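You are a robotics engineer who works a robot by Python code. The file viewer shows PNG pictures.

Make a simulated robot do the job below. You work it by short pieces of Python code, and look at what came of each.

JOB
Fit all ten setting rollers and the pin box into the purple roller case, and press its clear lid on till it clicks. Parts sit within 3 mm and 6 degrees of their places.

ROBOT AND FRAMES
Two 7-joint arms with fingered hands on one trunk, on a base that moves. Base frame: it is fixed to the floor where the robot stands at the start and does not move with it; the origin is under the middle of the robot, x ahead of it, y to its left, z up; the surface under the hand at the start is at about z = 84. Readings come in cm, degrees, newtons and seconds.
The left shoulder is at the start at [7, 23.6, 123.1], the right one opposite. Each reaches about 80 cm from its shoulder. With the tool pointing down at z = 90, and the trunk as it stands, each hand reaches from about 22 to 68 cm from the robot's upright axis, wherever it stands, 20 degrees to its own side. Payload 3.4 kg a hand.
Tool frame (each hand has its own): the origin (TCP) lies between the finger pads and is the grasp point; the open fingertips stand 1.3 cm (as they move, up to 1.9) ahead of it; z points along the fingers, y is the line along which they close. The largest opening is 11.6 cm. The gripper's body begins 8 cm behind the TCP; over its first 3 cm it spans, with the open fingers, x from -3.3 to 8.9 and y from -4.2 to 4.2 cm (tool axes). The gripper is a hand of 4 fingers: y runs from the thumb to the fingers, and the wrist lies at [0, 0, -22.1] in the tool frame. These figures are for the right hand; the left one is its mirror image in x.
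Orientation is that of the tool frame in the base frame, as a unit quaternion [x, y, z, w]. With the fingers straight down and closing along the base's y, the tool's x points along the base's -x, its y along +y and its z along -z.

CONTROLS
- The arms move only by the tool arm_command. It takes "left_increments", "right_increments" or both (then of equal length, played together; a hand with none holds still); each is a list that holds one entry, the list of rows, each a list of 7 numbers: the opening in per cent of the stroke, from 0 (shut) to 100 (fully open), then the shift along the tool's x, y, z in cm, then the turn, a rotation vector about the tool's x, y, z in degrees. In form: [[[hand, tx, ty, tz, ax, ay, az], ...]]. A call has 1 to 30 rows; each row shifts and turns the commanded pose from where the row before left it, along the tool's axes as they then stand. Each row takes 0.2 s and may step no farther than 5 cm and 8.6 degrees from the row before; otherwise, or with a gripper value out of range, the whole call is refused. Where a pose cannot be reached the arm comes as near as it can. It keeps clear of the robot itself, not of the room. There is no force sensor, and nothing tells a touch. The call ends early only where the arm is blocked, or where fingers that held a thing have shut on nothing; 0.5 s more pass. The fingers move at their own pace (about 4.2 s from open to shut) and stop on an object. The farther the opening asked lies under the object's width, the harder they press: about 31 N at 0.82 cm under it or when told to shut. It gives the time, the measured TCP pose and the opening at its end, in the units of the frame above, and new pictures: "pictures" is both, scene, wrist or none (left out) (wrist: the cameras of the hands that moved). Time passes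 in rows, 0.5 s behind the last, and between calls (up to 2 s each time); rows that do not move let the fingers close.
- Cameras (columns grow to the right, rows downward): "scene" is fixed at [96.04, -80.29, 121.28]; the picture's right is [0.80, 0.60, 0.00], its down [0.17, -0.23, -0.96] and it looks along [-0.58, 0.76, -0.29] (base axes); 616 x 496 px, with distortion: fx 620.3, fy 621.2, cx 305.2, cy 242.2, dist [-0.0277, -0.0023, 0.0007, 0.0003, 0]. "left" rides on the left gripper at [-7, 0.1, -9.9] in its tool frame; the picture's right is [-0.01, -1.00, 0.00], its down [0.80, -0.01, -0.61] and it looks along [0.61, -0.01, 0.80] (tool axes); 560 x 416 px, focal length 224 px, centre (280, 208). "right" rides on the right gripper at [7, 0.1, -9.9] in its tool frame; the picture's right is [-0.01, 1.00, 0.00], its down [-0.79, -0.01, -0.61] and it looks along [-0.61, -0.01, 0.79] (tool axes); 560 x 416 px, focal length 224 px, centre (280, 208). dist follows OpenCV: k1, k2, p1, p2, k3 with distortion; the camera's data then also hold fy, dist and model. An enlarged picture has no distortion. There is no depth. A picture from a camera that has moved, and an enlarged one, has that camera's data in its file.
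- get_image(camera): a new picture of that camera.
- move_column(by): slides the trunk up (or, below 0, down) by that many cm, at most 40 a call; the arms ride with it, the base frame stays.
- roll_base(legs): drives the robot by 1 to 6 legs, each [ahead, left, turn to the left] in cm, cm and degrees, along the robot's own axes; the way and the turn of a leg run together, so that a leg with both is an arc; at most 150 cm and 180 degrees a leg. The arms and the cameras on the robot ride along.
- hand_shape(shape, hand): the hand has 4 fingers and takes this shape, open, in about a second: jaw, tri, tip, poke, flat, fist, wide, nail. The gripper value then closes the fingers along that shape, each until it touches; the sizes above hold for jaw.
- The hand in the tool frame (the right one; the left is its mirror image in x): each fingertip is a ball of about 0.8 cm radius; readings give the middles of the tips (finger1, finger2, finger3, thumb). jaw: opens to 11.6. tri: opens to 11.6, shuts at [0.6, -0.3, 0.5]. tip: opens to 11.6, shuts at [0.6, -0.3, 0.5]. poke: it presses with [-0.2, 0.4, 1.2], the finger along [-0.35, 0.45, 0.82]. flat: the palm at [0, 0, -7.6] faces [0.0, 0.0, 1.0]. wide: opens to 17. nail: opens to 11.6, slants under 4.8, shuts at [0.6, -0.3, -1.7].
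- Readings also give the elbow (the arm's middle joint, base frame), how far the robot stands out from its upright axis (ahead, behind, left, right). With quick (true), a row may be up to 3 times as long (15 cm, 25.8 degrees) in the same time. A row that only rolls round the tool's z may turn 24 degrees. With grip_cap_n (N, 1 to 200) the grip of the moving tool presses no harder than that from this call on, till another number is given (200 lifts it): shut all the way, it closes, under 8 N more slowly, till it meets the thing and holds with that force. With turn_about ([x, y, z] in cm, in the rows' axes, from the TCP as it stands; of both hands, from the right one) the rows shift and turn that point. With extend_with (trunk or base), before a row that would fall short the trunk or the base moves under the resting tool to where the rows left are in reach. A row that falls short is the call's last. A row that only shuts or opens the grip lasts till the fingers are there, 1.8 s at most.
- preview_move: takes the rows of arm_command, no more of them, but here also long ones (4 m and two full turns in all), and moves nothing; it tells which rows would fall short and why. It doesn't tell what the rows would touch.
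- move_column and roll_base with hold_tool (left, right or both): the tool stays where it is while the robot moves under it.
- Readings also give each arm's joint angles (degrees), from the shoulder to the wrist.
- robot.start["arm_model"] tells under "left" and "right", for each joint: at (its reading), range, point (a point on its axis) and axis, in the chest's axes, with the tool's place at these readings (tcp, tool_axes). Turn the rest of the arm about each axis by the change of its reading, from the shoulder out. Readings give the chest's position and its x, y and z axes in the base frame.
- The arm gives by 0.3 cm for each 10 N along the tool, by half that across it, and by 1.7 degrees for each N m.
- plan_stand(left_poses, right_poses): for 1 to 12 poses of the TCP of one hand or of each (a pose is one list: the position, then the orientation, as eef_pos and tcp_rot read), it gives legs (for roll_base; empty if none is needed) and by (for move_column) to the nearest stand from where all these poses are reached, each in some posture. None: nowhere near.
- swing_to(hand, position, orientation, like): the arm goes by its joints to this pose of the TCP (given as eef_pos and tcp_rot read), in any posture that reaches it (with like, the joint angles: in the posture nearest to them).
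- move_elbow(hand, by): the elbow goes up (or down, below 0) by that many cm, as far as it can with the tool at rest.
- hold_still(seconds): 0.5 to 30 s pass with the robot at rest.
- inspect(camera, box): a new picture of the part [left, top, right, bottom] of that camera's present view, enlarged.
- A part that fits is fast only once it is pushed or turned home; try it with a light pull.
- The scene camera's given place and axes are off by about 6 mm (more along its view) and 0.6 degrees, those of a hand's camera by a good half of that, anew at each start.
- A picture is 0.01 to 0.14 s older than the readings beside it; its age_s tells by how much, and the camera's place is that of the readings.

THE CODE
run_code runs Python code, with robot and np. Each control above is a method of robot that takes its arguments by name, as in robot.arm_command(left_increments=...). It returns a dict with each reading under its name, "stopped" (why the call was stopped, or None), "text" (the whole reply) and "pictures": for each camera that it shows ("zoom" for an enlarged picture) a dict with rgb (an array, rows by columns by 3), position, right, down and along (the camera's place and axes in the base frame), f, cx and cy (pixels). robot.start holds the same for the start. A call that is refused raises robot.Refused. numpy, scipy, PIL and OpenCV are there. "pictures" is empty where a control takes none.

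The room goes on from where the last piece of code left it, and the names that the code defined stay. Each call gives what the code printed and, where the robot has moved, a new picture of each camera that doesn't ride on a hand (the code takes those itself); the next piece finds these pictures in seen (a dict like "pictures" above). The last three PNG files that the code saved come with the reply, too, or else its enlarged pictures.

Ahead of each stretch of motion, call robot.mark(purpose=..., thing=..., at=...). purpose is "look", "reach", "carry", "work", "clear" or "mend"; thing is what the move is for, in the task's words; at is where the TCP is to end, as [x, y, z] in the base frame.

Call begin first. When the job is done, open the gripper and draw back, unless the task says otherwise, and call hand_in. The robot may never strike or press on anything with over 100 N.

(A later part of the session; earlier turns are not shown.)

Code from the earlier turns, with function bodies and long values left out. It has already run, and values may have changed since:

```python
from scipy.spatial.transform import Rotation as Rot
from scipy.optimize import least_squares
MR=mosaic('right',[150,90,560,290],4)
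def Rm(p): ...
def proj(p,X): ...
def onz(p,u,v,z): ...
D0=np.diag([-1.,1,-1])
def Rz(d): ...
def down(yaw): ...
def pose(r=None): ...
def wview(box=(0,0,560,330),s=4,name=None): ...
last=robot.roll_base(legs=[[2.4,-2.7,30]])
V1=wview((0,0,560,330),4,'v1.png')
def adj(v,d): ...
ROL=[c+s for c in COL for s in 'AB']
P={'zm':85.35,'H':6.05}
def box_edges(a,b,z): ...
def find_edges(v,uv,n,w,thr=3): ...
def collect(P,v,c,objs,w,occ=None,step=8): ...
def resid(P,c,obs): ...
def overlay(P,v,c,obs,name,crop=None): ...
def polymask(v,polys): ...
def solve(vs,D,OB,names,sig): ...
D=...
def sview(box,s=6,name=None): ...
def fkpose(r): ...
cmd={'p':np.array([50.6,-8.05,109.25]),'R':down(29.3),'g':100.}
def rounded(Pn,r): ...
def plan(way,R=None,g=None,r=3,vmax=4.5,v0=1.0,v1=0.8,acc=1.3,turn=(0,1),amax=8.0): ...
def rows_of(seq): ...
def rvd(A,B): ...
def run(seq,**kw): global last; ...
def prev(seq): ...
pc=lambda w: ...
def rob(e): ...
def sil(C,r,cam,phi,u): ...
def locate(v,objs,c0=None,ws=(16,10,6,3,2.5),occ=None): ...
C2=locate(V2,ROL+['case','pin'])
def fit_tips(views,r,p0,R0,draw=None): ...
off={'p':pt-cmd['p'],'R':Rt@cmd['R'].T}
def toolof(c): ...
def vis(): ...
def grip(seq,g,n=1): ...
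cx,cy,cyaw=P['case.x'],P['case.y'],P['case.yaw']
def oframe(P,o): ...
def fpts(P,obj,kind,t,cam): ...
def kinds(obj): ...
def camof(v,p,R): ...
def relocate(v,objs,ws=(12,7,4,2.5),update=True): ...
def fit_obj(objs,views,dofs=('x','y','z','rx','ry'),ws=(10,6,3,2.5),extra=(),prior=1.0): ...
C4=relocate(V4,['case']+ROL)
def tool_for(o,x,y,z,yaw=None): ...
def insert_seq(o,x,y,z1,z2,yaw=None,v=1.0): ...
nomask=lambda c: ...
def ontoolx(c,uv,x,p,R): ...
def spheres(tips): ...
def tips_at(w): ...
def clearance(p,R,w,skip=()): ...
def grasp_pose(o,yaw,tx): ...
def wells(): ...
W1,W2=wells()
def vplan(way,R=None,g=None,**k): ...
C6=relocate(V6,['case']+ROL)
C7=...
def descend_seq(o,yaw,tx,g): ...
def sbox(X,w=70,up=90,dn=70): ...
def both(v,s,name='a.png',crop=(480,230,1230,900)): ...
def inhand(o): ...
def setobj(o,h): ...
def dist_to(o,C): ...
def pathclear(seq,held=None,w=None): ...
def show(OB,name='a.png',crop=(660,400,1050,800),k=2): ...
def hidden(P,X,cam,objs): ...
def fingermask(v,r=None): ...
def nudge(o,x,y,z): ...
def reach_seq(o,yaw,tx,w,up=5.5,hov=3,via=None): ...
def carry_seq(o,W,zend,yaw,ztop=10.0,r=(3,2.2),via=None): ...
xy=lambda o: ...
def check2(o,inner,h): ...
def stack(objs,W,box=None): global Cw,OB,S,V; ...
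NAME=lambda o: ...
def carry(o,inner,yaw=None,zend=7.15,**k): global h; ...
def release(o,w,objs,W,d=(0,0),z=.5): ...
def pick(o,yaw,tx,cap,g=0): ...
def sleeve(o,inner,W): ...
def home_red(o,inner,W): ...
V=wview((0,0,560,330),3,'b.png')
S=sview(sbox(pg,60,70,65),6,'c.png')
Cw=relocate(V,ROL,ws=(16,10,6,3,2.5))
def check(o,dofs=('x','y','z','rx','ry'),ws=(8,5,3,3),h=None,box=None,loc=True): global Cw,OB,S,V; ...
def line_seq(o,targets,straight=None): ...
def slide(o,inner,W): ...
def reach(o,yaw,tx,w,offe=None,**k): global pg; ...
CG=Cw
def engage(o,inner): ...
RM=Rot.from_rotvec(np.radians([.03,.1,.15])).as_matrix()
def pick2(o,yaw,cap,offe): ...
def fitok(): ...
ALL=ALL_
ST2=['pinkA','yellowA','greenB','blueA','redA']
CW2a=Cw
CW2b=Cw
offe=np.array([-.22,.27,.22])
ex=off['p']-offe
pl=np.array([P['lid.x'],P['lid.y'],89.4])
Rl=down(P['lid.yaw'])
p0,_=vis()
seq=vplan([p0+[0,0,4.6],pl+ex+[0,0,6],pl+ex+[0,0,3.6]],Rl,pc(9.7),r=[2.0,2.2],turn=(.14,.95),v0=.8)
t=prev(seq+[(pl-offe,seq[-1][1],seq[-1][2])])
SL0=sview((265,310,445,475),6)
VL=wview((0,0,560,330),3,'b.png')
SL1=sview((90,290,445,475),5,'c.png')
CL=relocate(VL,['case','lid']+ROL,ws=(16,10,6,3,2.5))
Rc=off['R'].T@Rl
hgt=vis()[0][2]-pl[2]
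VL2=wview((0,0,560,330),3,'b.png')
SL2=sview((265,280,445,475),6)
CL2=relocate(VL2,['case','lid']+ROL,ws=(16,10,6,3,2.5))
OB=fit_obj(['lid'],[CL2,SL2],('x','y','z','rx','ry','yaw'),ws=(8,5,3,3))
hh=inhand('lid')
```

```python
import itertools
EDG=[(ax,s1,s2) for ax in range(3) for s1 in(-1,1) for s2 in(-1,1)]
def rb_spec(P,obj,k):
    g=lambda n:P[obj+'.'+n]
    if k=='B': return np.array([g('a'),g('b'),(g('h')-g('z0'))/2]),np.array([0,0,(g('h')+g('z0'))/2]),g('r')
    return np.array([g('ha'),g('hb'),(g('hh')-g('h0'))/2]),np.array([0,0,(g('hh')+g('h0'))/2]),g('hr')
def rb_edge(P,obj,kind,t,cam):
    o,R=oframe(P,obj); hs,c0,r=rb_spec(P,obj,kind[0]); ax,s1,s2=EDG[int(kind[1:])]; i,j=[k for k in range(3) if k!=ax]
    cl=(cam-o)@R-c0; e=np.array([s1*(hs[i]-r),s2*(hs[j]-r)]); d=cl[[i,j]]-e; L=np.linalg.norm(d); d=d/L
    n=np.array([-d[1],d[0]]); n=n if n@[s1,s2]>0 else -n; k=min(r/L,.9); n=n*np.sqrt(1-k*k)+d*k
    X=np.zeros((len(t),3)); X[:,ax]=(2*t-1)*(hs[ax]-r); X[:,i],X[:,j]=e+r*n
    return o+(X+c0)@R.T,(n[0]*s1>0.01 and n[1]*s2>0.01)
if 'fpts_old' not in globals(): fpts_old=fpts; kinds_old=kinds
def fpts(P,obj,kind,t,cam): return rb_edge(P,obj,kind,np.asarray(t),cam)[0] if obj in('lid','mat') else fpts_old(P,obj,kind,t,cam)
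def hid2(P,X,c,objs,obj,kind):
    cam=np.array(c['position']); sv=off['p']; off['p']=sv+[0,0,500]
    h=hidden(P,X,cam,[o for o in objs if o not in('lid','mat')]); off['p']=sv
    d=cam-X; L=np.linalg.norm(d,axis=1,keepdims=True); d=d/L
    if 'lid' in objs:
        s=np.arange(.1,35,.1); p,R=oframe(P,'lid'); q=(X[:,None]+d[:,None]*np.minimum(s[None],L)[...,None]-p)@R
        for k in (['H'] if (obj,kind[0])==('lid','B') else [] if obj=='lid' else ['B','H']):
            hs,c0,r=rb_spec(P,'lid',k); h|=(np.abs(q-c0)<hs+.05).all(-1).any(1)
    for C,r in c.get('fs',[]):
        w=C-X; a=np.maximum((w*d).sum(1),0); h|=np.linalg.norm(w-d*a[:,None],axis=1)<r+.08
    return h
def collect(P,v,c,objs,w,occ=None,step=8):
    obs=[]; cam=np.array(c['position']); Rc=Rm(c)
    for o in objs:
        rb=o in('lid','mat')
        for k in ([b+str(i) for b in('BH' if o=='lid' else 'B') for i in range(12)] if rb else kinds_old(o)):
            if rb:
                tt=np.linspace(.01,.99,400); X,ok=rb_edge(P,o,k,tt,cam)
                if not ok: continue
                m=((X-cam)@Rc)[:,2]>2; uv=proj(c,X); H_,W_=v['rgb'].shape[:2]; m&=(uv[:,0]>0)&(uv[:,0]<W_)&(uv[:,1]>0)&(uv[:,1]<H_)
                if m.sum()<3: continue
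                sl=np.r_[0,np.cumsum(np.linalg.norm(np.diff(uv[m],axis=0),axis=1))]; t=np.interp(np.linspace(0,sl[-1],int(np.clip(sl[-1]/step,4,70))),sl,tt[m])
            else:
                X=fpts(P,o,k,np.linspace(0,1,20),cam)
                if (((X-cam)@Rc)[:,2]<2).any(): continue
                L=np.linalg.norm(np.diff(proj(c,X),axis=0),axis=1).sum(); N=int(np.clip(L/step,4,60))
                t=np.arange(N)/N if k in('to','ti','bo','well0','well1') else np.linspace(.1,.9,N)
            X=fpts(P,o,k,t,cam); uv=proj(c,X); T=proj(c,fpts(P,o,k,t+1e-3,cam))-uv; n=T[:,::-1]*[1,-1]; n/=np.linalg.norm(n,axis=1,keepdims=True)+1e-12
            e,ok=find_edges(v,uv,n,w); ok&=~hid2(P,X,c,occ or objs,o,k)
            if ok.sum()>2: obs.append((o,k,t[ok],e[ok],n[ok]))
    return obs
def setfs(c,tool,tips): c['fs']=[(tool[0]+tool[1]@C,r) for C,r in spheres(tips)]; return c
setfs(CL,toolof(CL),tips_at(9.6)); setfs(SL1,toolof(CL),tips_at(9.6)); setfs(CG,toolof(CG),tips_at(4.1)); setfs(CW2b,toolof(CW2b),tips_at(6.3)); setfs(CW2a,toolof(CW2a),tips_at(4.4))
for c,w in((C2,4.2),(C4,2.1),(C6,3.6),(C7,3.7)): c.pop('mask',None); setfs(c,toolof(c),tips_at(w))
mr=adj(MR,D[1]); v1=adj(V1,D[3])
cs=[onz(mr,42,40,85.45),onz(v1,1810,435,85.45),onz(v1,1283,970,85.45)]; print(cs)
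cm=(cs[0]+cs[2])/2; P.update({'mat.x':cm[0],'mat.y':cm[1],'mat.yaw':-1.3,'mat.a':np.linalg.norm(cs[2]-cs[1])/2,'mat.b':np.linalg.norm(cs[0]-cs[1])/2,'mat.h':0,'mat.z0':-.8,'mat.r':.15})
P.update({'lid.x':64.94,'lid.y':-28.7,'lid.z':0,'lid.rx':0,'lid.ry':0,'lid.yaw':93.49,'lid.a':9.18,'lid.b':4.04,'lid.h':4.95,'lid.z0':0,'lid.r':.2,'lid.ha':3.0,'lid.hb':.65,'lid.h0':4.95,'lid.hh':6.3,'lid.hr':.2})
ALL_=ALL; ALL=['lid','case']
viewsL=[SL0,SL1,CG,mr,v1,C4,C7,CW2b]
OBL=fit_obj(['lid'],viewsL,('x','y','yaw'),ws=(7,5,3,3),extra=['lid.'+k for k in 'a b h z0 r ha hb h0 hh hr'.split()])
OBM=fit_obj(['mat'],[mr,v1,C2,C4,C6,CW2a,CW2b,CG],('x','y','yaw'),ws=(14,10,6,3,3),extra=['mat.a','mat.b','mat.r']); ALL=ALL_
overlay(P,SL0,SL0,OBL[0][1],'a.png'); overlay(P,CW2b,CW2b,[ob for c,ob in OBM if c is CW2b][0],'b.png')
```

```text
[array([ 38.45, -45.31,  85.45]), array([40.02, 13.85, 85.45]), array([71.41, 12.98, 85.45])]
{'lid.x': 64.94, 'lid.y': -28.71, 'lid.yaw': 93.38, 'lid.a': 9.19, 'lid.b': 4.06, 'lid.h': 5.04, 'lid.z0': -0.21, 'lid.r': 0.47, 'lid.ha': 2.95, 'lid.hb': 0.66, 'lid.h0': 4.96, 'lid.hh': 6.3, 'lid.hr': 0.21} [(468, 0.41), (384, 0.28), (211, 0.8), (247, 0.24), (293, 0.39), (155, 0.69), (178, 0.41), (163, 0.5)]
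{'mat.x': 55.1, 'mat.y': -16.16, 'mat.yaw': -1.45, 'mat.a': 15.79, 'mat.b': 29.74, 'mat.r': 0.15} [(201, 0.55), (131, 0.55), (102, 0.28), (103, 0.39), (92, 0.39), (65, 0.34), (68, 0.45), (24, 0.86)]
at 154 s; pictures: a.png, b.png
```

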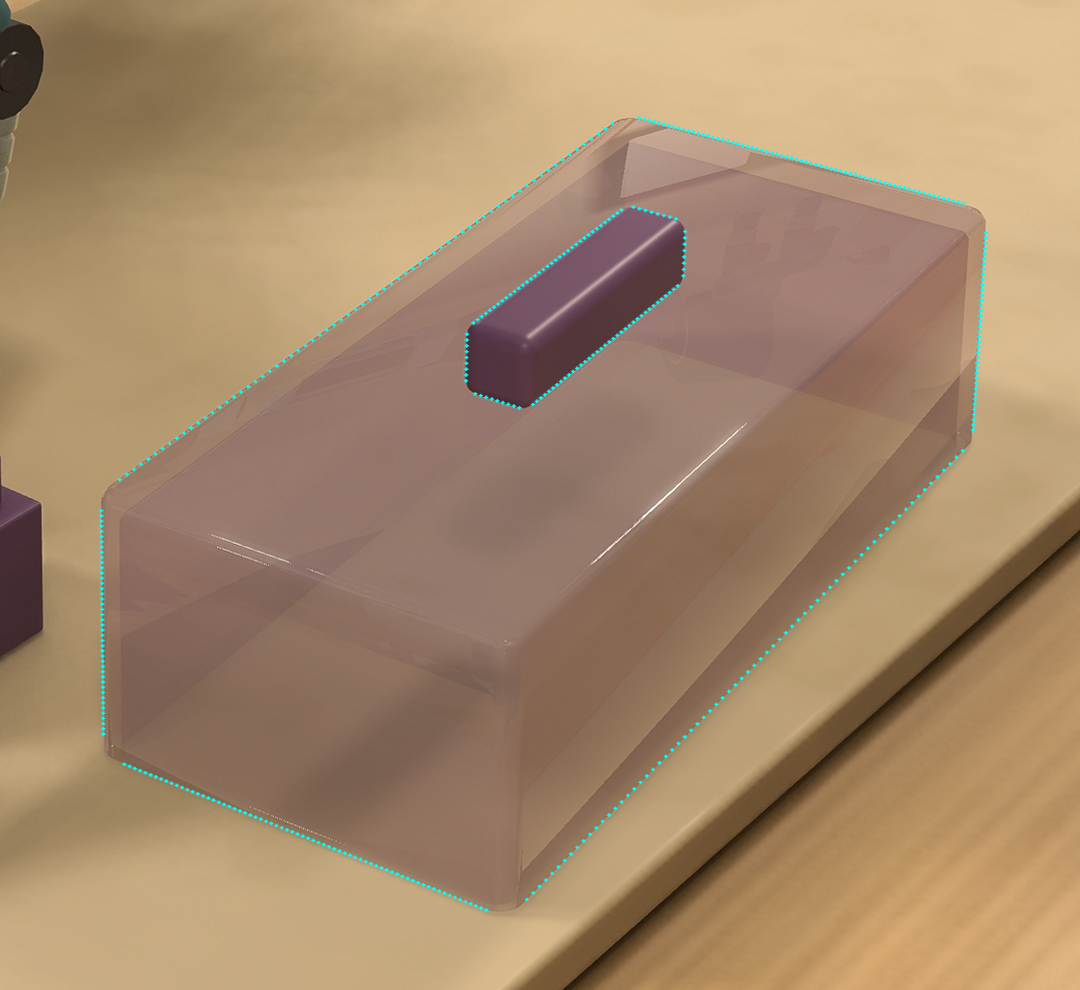

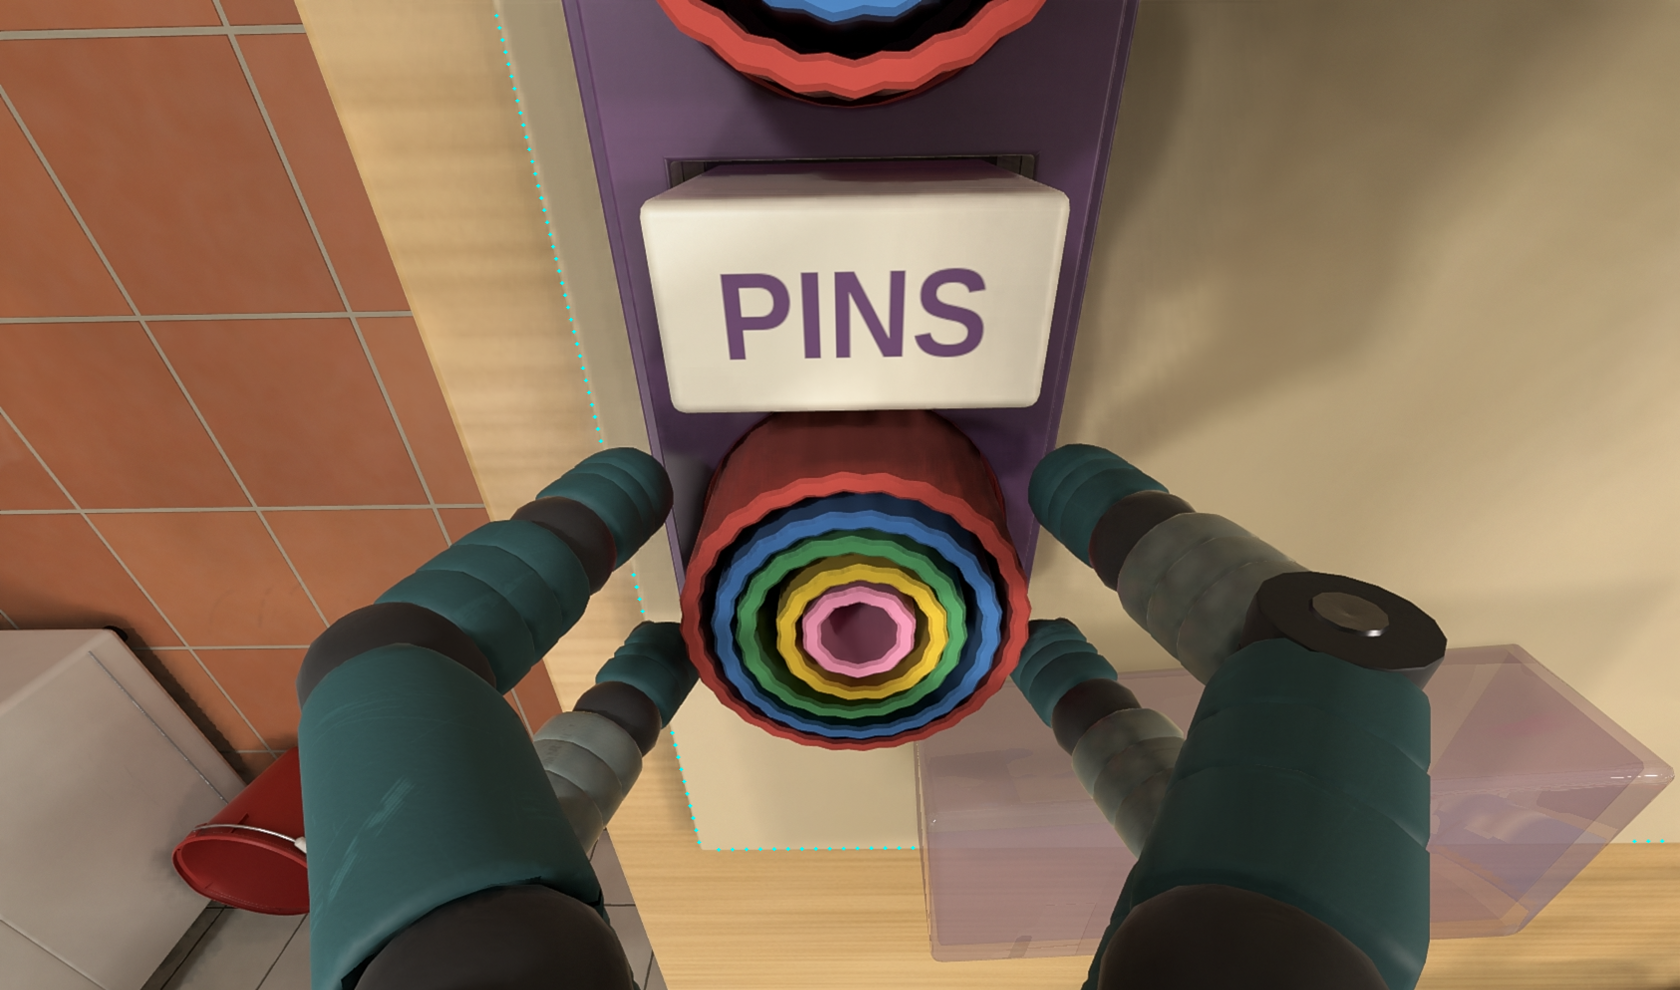

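```python
LD=['lid.'+k for k in('x','y','z','rx','ry','yaw')]
def lidcheck(h,box,offe,ws=(12,8,5,3,3),fitcase=False):
    global V,S,Cw,OB
    V=wview((0,0,560,330),3); S=sview(box,6); off['p']=np.array(offe,float); off['R']=RM.copy(); p0,R0=vis(); setobj('lid',h)
    CD=['case.'+k for k in('x','y','z','rx','ry','yaw')] if fitcase else []
    x=np.r_[np.zeros(6),[P.get(n,0.) for n in LD+CD]]; x0=x.copy()
    tool=lambda x:(p0+x[:3],Rot.from_rotvec(np.radians(x[3:6])).as_matrix()@R0)
    for w in ws:
        Cw=setfs(camof(V,*tool(x)),tool(x),last['right_fingertips']); setfs(S,tool(x),last['right_fingertips'])
        o1=collect(P,V,Cw,['lid','mat','case'],w,ALL,5); o2=collect(P,S,S,['lid']+(['case'] if fitcase else []),w,ALL,5)
        def f(x):
            Q=dict(P); Q.update(zip(LD+CD,x[6:])); k=max(1,w/4); tp,tR=tool(x); po,Ro=oframe(Q,'lid')
            return np.r_[rob(resid(Q,camof(V,tp,tR),o1)/k),rob(resid(Q,S,o2)/k),x[:3]/.05,x[3:6]/.06,(tR.T@(po-tp)-h[0])/.1,rvd(tR.T@Ro,h[1])/.4,(x[12:]-x0[12:])/.2]
        x=least_squares(f,x,max_nfev=15).x; P.update(zip(LD+CD,x[6:]))
    tp,tR=tool(x); off['p']=tp-cmd['p']; off['R']=tR@cmd['R'].T; Cw=camof(V,tp,tR); hh=inhand('lid')
    print('off',off['p'],rvd(off['R'],np.eye(3)),'| lid',x[6:],'| in hand',hh[0],rvd(hh[1],D0),[(len(e),round(float(np.median(np.abs(e))),2)) for e in(resid(P,Cw,o1),resid(P,S,o2))])
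    overlay(P,Cw,Cw,o1,'a.png',(280,0,1500,990)); overlay(P,S,S,o2,'b.png'); return hh
HL=lidcheck((np.array([0,.05,3.95]),D0.copy()),(265,280,445,475),[-.22,.35,.2])
```

```text
off [-0.24  0.39  0.21] [-0.14  0.37 -0.1 ] | lid [ 64.95 -28.72   0.01  -0.11  -0.11  93.23] | in hand [0.06 0.03 3.95] [0.26 0.09 0.08] [(439, 0.3), (393, 0.26)]
at 154 s; pictures: a.png, b.png
```

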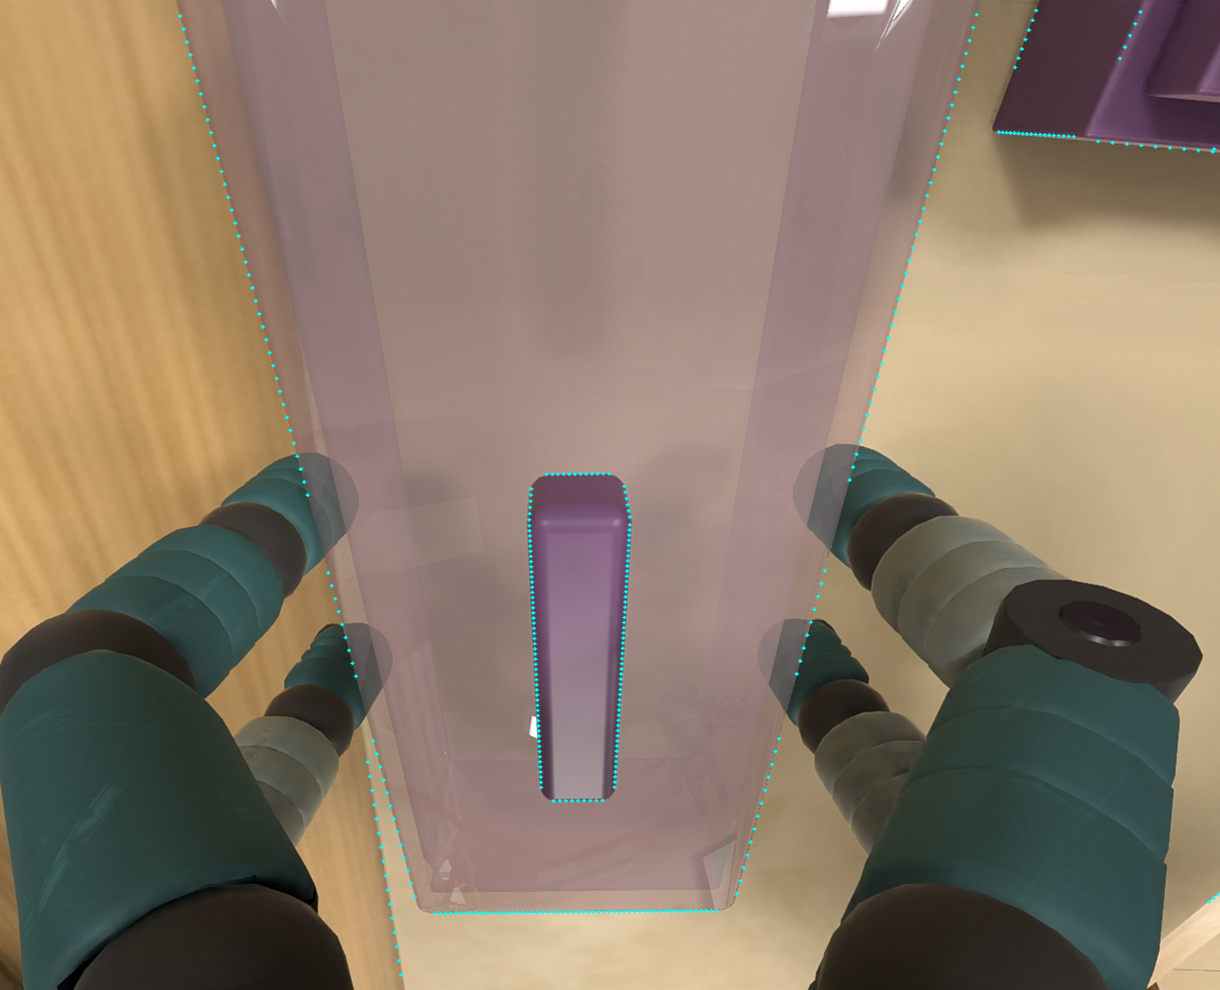

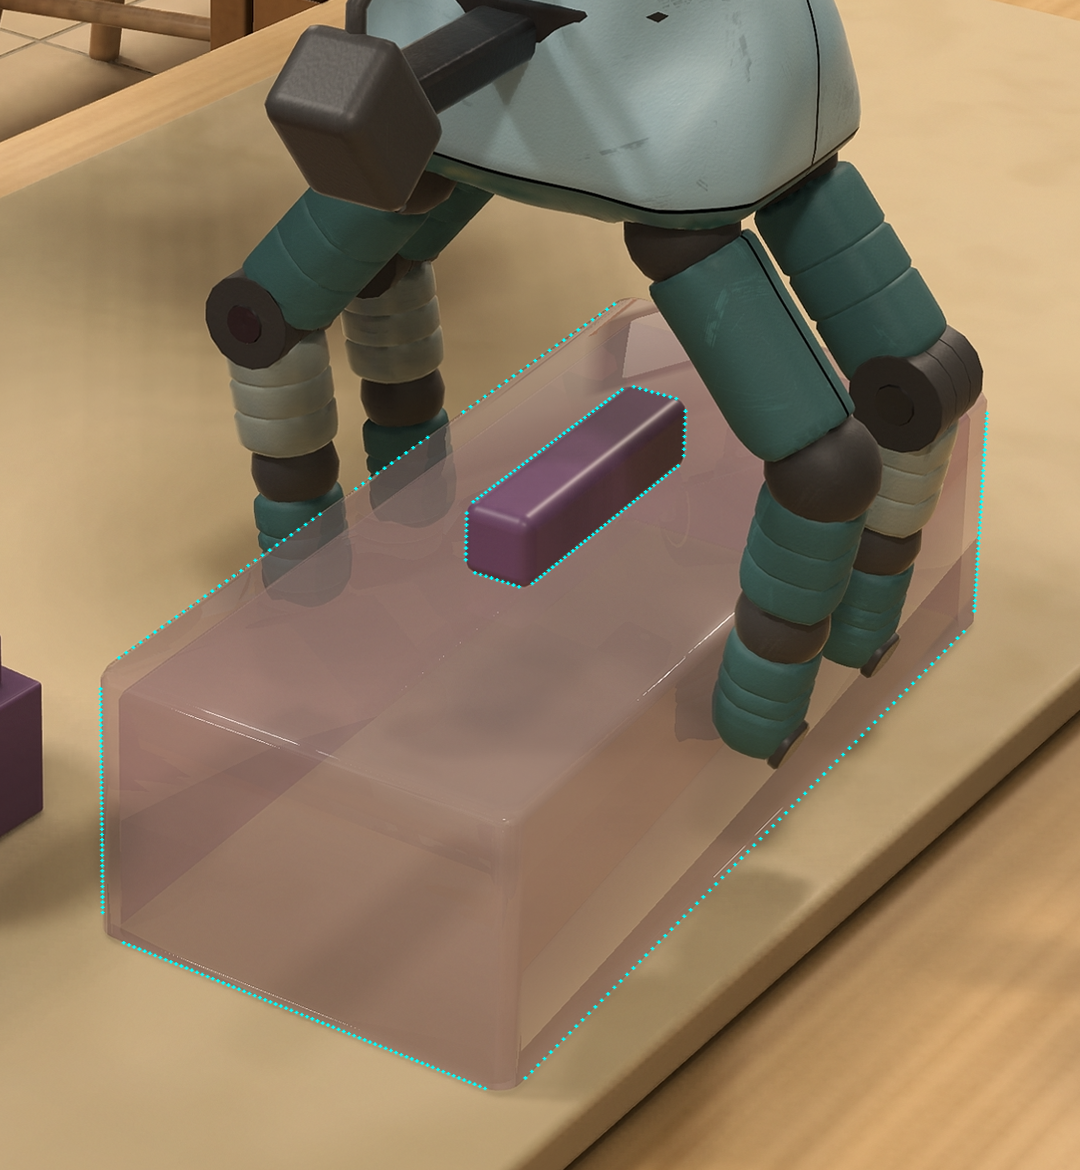

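```python
OFFL=np.array([-.10,.33,.24]); Rt=Rz(cyaw)@HL[1].T
def lid_cmd(z,offp=OFFL): return np.array([cx,cy,P['zm']+z])-Rt@HL[0]-offp
pe=lid_cmd(4.3); zt=pe[2]+5.2
seq=plan([np.r_[cmd['p'][:2],zt],np.r_[pe[:2],zt],pe],RM.T@Rt,r=[3.5,1.8],turn=(.14,.78),v0=.8,v1=.6,vmax=3); seq.append((lid_cmd(4.15),)+seq[-1][1:])
E=np.concatenate([np.array(a)+np.outer(np.linspace(0,1,30),np.array(b)-a) for s in(0,.3) for a,b in box_edges(9.19-s,4.06-s,0)])
cl=[]
for i,(p,R,g) in enumerate(seq):
    C=p+OFFL+(HL[0]+E@HL[1].T)@(RM@R).T; cl.append(round(min(float(dist_to(o,C).min()) for o in('case','pin','redA','redB')),1))
print(cl,[round(s[0][2]-cmd['p'][2],1) for s in seq]); t=prev(seq); print(t[:100]); assert t.startswith('every') and min(cl)>.45
robot.mark(purpose='carry',thing='clear lid',at=list(map(float,lid_cmd(2.53)+OFFL))); run(seq)
BOXC=(90,275,290,460); HL=lidcheck(HL,BOXC,OFFL); print(cx,cy,cyaw)
```

```text
[3.7, 3.7, 3.8, 3.5, 2.8, 2.7, 2.8, 2.8, 2.8, 2.8, 2.8, 2.8, 2.8, 2.8, 2.8, 1.8, 0.8, 0.8, 0.8, 0.6] [np.float64(0.7), np.float64(2.2), np.float64(5.0), np.float64(7.2), np.float64(8.7), np.float64(9.4), np.float64(9.5), np.float64(9.5), np.float64(9.5), np.float64(9.5), np.float64(9.5), np.float64(9.5), np.float64(9.5), np.float64(9.5), np.float64(9.5), np.float64(8.3), np.float64(5.9), np.float64(4.7), np.float64(4.3), np.float64(4.1)]
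every row is in reach
right fingertips at the last pose, as now bent (base frame): [[47.1, -35.2, 92
rows 20 t 158.6 stop None | cmd [ 49.05 -39.99  93.31] err [-0.16  0.08 -0.06] [ 0.12  0.19 -0.13] w 7.3 
  tips [[1.92, 4.58, 0.47], [-1.88, 4.62, 0.49], [-1.9, -4.44, 0.52], [1.81, -4.52, 0.35]] 
  q [80.6, 126.1, -99.7, 115.8, -92.3, 71.7, 110.5] el [20.66, -46.74, 124.86]
off [-0.17  0.32  0.1 ] [ 0.13  0.13 -0.08] | lid [ 48.8  -39.6    4.01  -0.11   0.41  -1.74] | in hand [0.09 0.05 3.94] [0.47 0.45 0.06] [(331, 0.32), (389, 0.39)]
48.89264242075922 -39.60887614563607 -1.5266985267322046
at 159 s; pictures: scene, a.png, b.png
```

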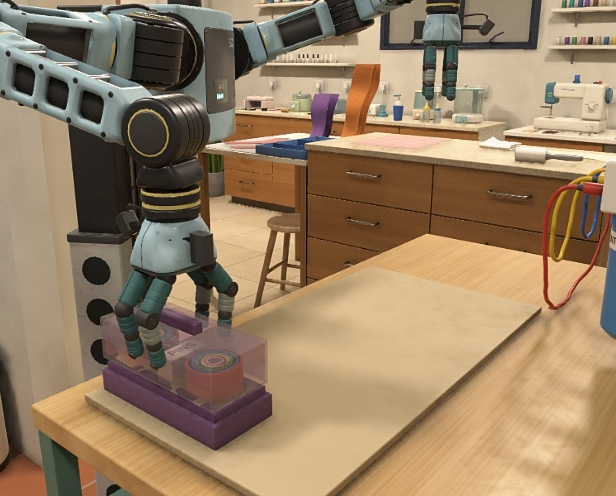

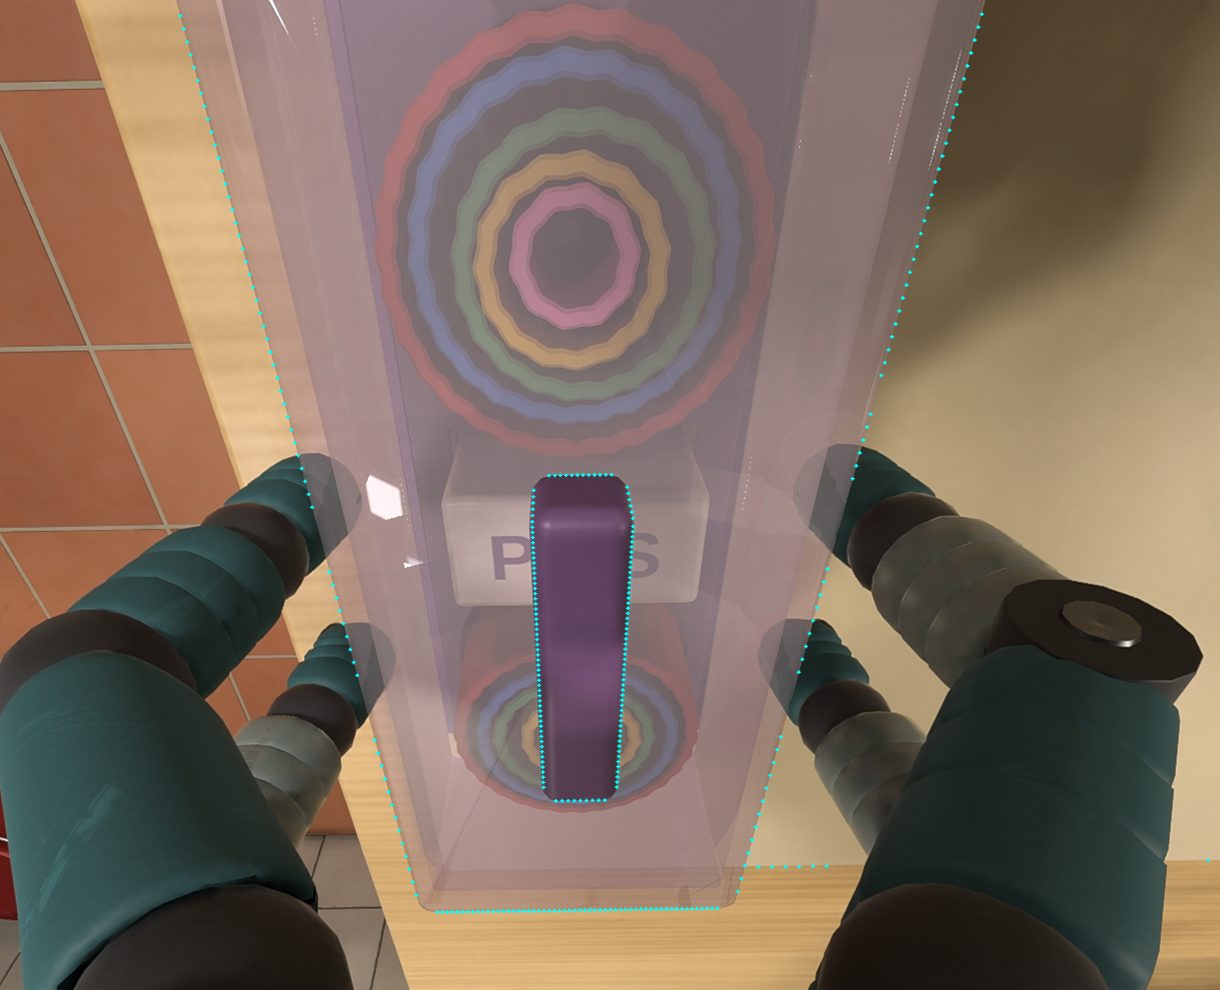

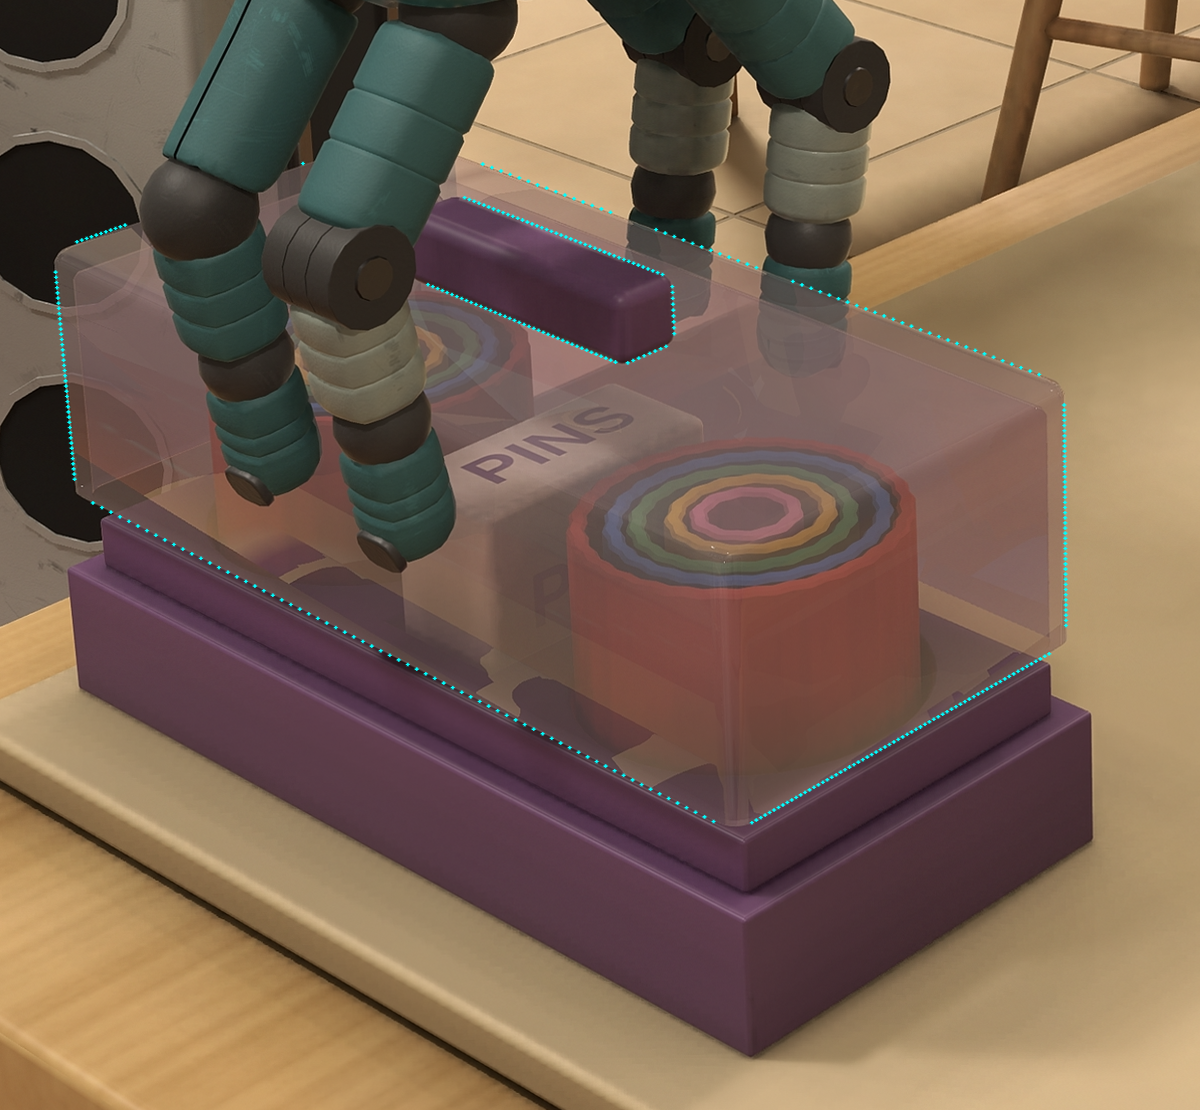

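```python
def lidcheck(h,box,offe,ws=(12,8,5,3,3),fitcase=False):
    global V,S,Cw,OB
    V=wview((0,0,560,330),3); S=sview(box,6); off['p']=np.array(offe,float); off['R']=RM.copy(); p0,R0=vis(); setobj('lid',h)
    CD=['case.'+k for k in('x','y','z','rx','ry','yaw')] if fitcase else []
    x=np.r_[np.zeros(6),[P.get(n,0.) for n in LD+CD]]; x0=x.copy(); dz=np.array([0,0,.1])
    tool=lambda x:(p0+x[:3],Rot.from_rotvec(np.radians(x[3:6])).as_matrix()@R0)
    for w in ws:
        tp,tR=tool(x); Cw=setfs(camof(V,tp,tR),tool(x),last['right_fingertips']); setfs(S,tool(x),last['right_fingertips'])
        o1=collect(P,V,Cw,['lid','mat'],w,ALL,5); o2=collect(P,S,S,['lid']+(['case'] if fitcase else []),w,ALL,5)
        Ct=camof(V,tp-dz,tR); Ct['fs']=Cw['fs']; m=np.zeros(V['rgb'].shape[:2],bool); m[465:812,798:925]=True; Ct['mask']=m
        o3=[b for b in collect(P,Ct,Ct,ROL,min(w,7),ROL+['case','pin'],16) if b[1] in('to','ti')]
        def f(x):
            Q=dict(P); Q.update(zip(LD+CD,x[6:])); k=max(1,w/4); tp,tR=tool(x); po,Ro=oframe(Q,'lid')
            return np.r_[rob(resid(Q,camof(V,tp,tR),o1)/k),rob(resid(Q,S,o2)/k),.5*rob(resid(Q,camof(V,tp-dz,tR),o3)/k),x[:3]/.1,x[3:6]/.08,(tR.T@(po-tp)-h[0])/.1,rvd(tR.T@Ro,h[1])/.4,(x[12:]-x0[12:])/.2]
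        x=least_squares(f,x,max_nfev=15).x; P.update(zip(LD+CD,x[6:]))
    tp,tR=tool(x); off['p']=tp-cmd['p']; off['R']=tR@cmd['R'].T; Cw=camof(V,tp,tR); hh=inhand('lid')
    print('off',off['p'],rvd(off['R'],np.eye(3)),'| lid',x[6:],'| in hand',hh[0],rvd(hh[1],D0),[(len(e),round(float(np.median(np.abs(e))),2)) for e in(resid(P,Cw,o1),resid(P,S,o2),resid(P,camof(V,tp-dz,tR),o3))])
    overlay(P,Cw,Cw,o1+o3,'a.png',(280,0,1500,990)); overlay(P,S,S,o2,'b.png'); return hh
HL=lidcheck(HL,BOXC,off['p'].copy(),ws=(7,5,3,3)); print(cx,cy,cyaw)
```

```text
off [-0.14  0.28  0.13] [ 0.05  0.16 -0.14] | lid [ 48.83 -39.63   4.04  -0.12   0.42  -1.78] | in hand [0.09 0.05 3.94] [0.41 0.44 0.05] [(330, 0.3), (389, 0.37), (537, 1.14)]
48.89264242075922 -39.60887614563607 -1.5266985267322046
at 159 s; pictures: a.png, b.png
```

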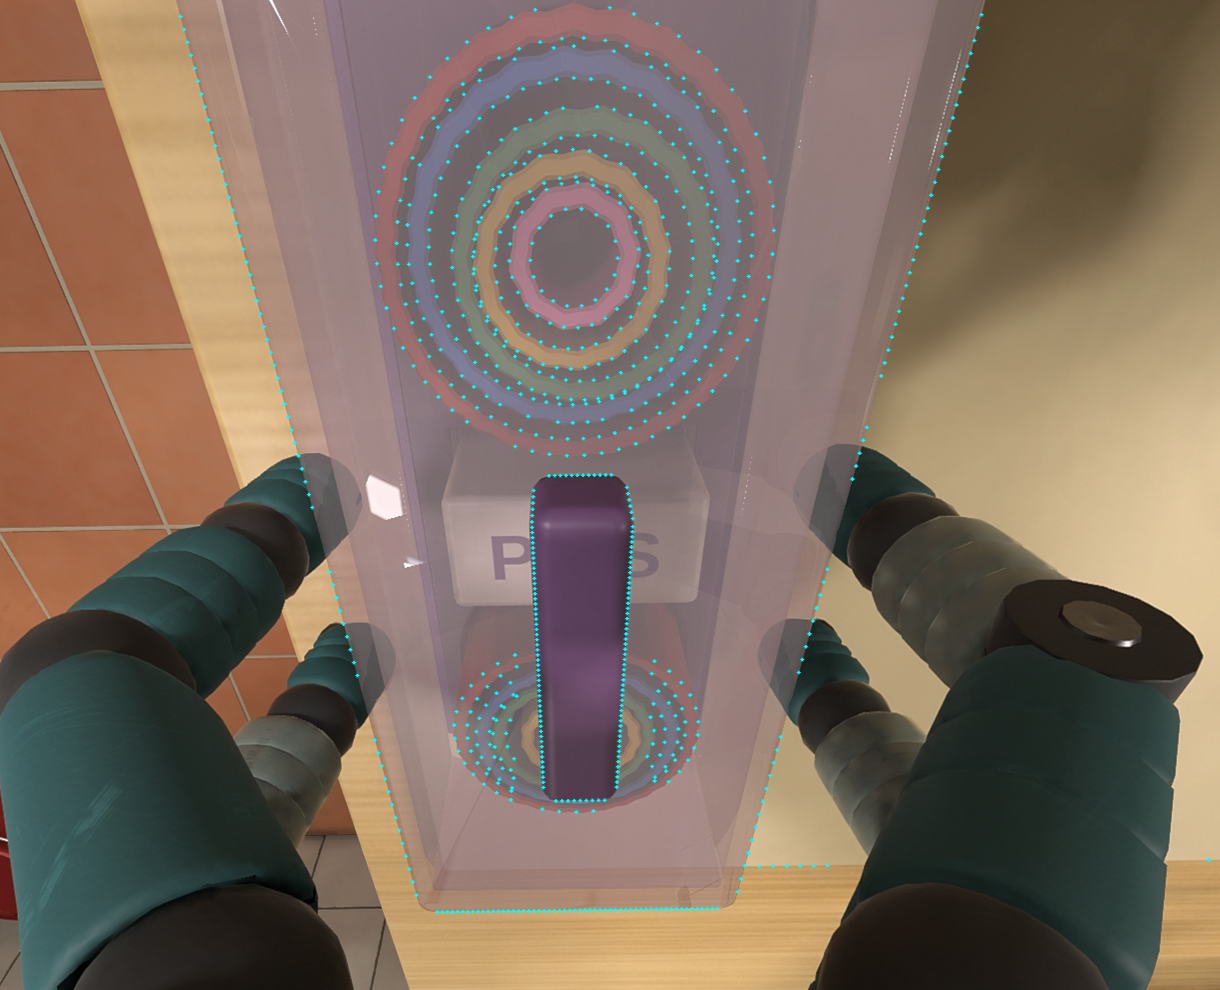

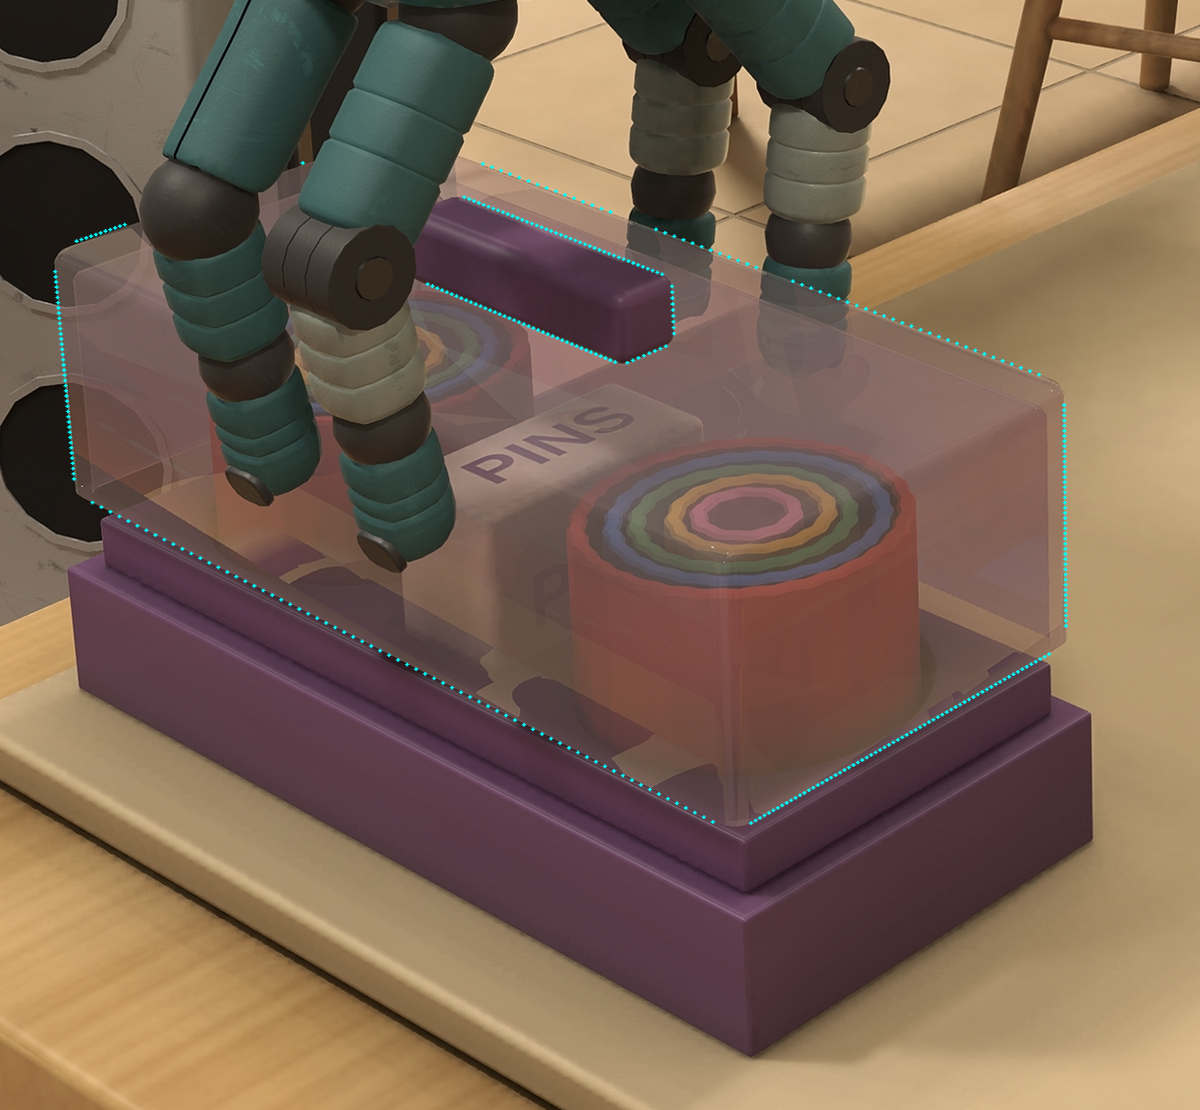

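```python
def lid_rows(zs,dx=0,dy=0):
    out=[]
    for z in zs:
        p,R=tool_for('lid',cx+dx,cy+dy,z,cyaw); out.append((p-off['p'],off['R'].T@R,cmd['g']))
    return out
run(lid_rows([3.85,3.65,3.42,3.2],-.015,-.02)); HL=lidcheck(HL,BOXC,off['p'].copy()); print(cx,cy,cyaw)
```

```text
rows 4 t 159.8 stop None | cmd [ 49.07 -39.99  92.47] err [-0.18  0.01 -0.01] [ 0.33  0.14 -0.04] w 7.3 
  tips [[1.92, 4.58, 0.47], [-1.88, 4.62, 0.49], [-1.9, -4.44, 0.52], [1.81, -4.52, 0.35]] 
  q [80.4, 125.8, -101.0, 115.4, -92.6, 69.8, 110.0] el [20.47, -46.69, 124.94]
off [-0.14  0.32  0.22] [0.16 0.12 0.04] | lid [ 48.88 -39.59   3.3    0.1   -0.15  -1.4 ] | in hand [0.08 0.05 3.94] [0.41 0.33 0.11] [(332, 0.27), (388, 0.43), (559, 1.33)]
48.89264242075922 -39.60887614563607 -1.5266985267322046
at 160 s; pictures: scene, a.png, b.png
```

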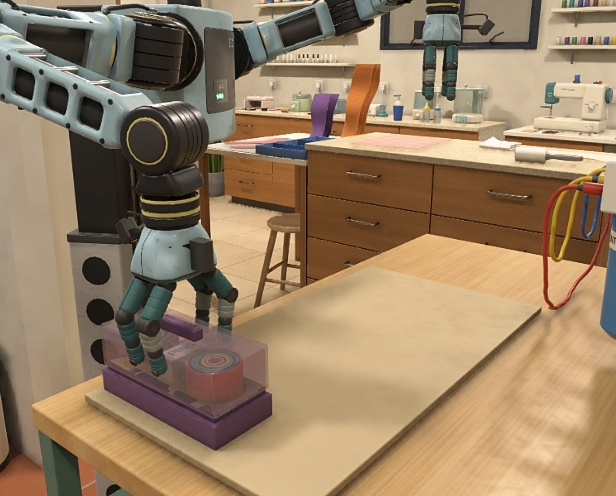

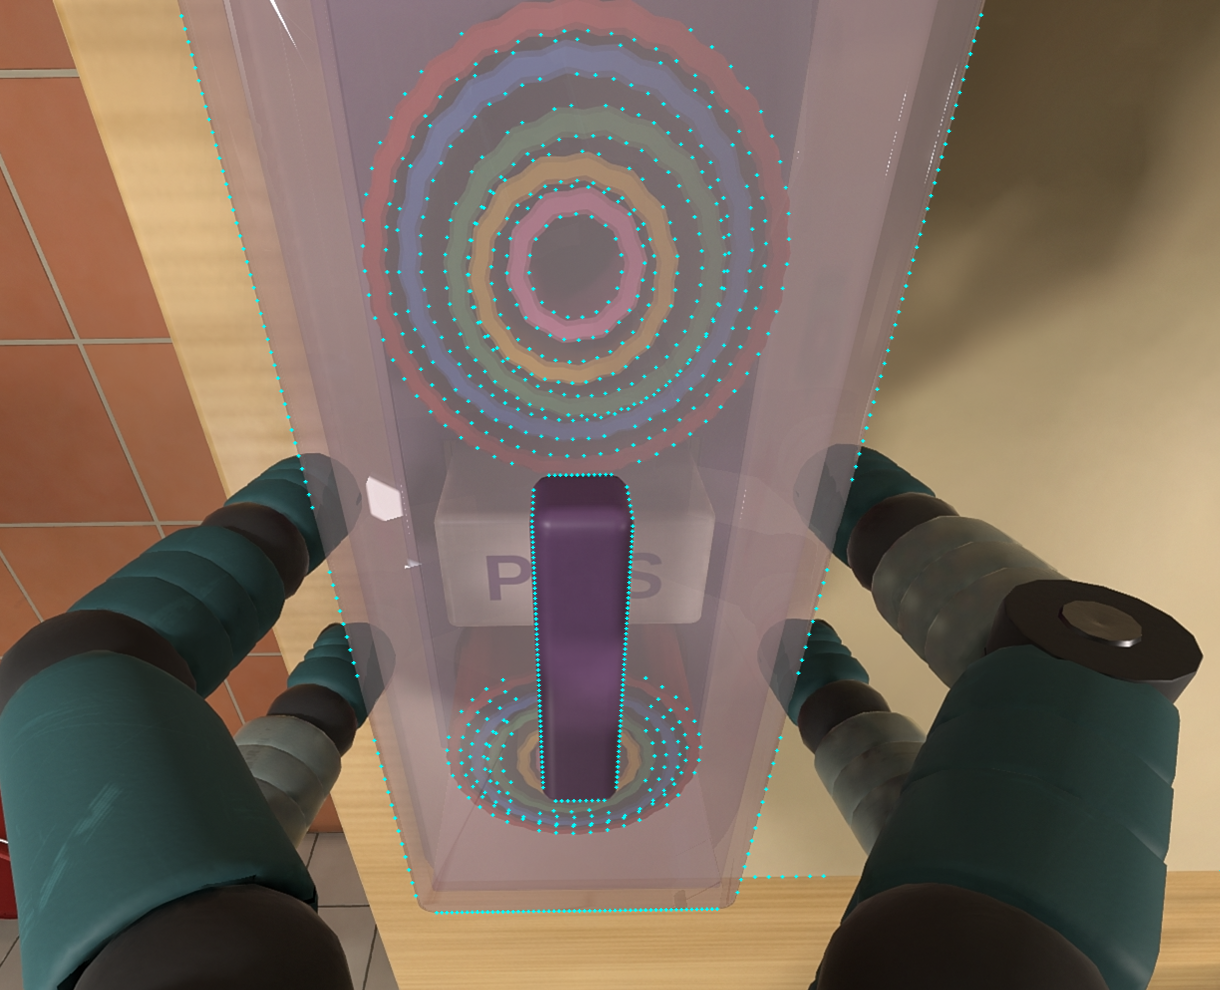

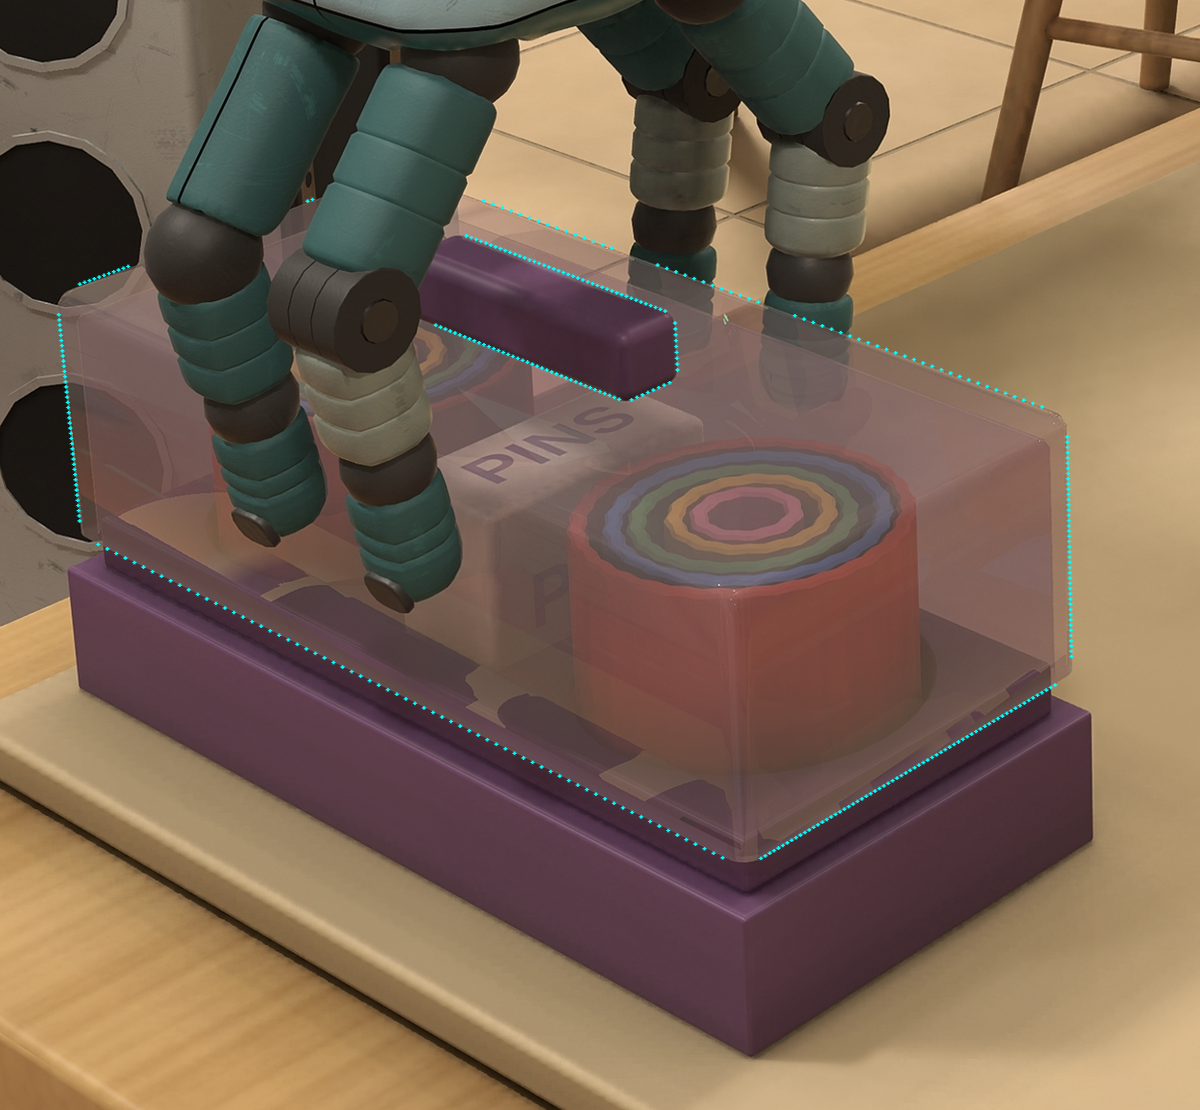

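```python
robot.mark(purpose='work',thing='clear lid',at=list(map(float,vis()[0]-[0,0,.77])))
OFF0=off['p'].copy(); c0=cmd['p'].copy(); ZHOME=c0[2]-(3.3-2.53)
run([(c0-[0,0,d],cmd['R'],0) for d in(.3,.6,.9,1.2,1.4,1.55)])
ez=pose()[0][2]-cmd['p'][2]; HL2=lidcheck(HL,BOXC,OFF0+[0,0,ez],ws=(20,14,8,5,3,3))
```

```text
rows 6 t 161.3 stop None | cmd [ 49.07 -39.99  90.92] err [-0.21  0.19  0.78] [ 0.1  -0.08  0.19] w 7.25 
  tips [[1.9, 4.64, 0.45], [-1.88, 4.62, 0.49], [-1.9, -4.44, 0.52], [1.81, -4.52, 0.35]] 
  q [80.0, 124.6, -102.4, 114.5, -93.1, 68.0, 110.2] el [21.22, -46.59, 124.88]
off [-0.11  0.37  1.01] [ 0.04 -0.04  0.08] | lid [ 48.9  -39.57   2.62  -0.08   0.09  -1.3 ] | in hand [0.1  0.02 3.85] [0.48 0.73 0.04] [(330, 0.27), (386, 0.44), (556, 1.3)]
at 161 s; pictures: scene, a.png, b.png
```

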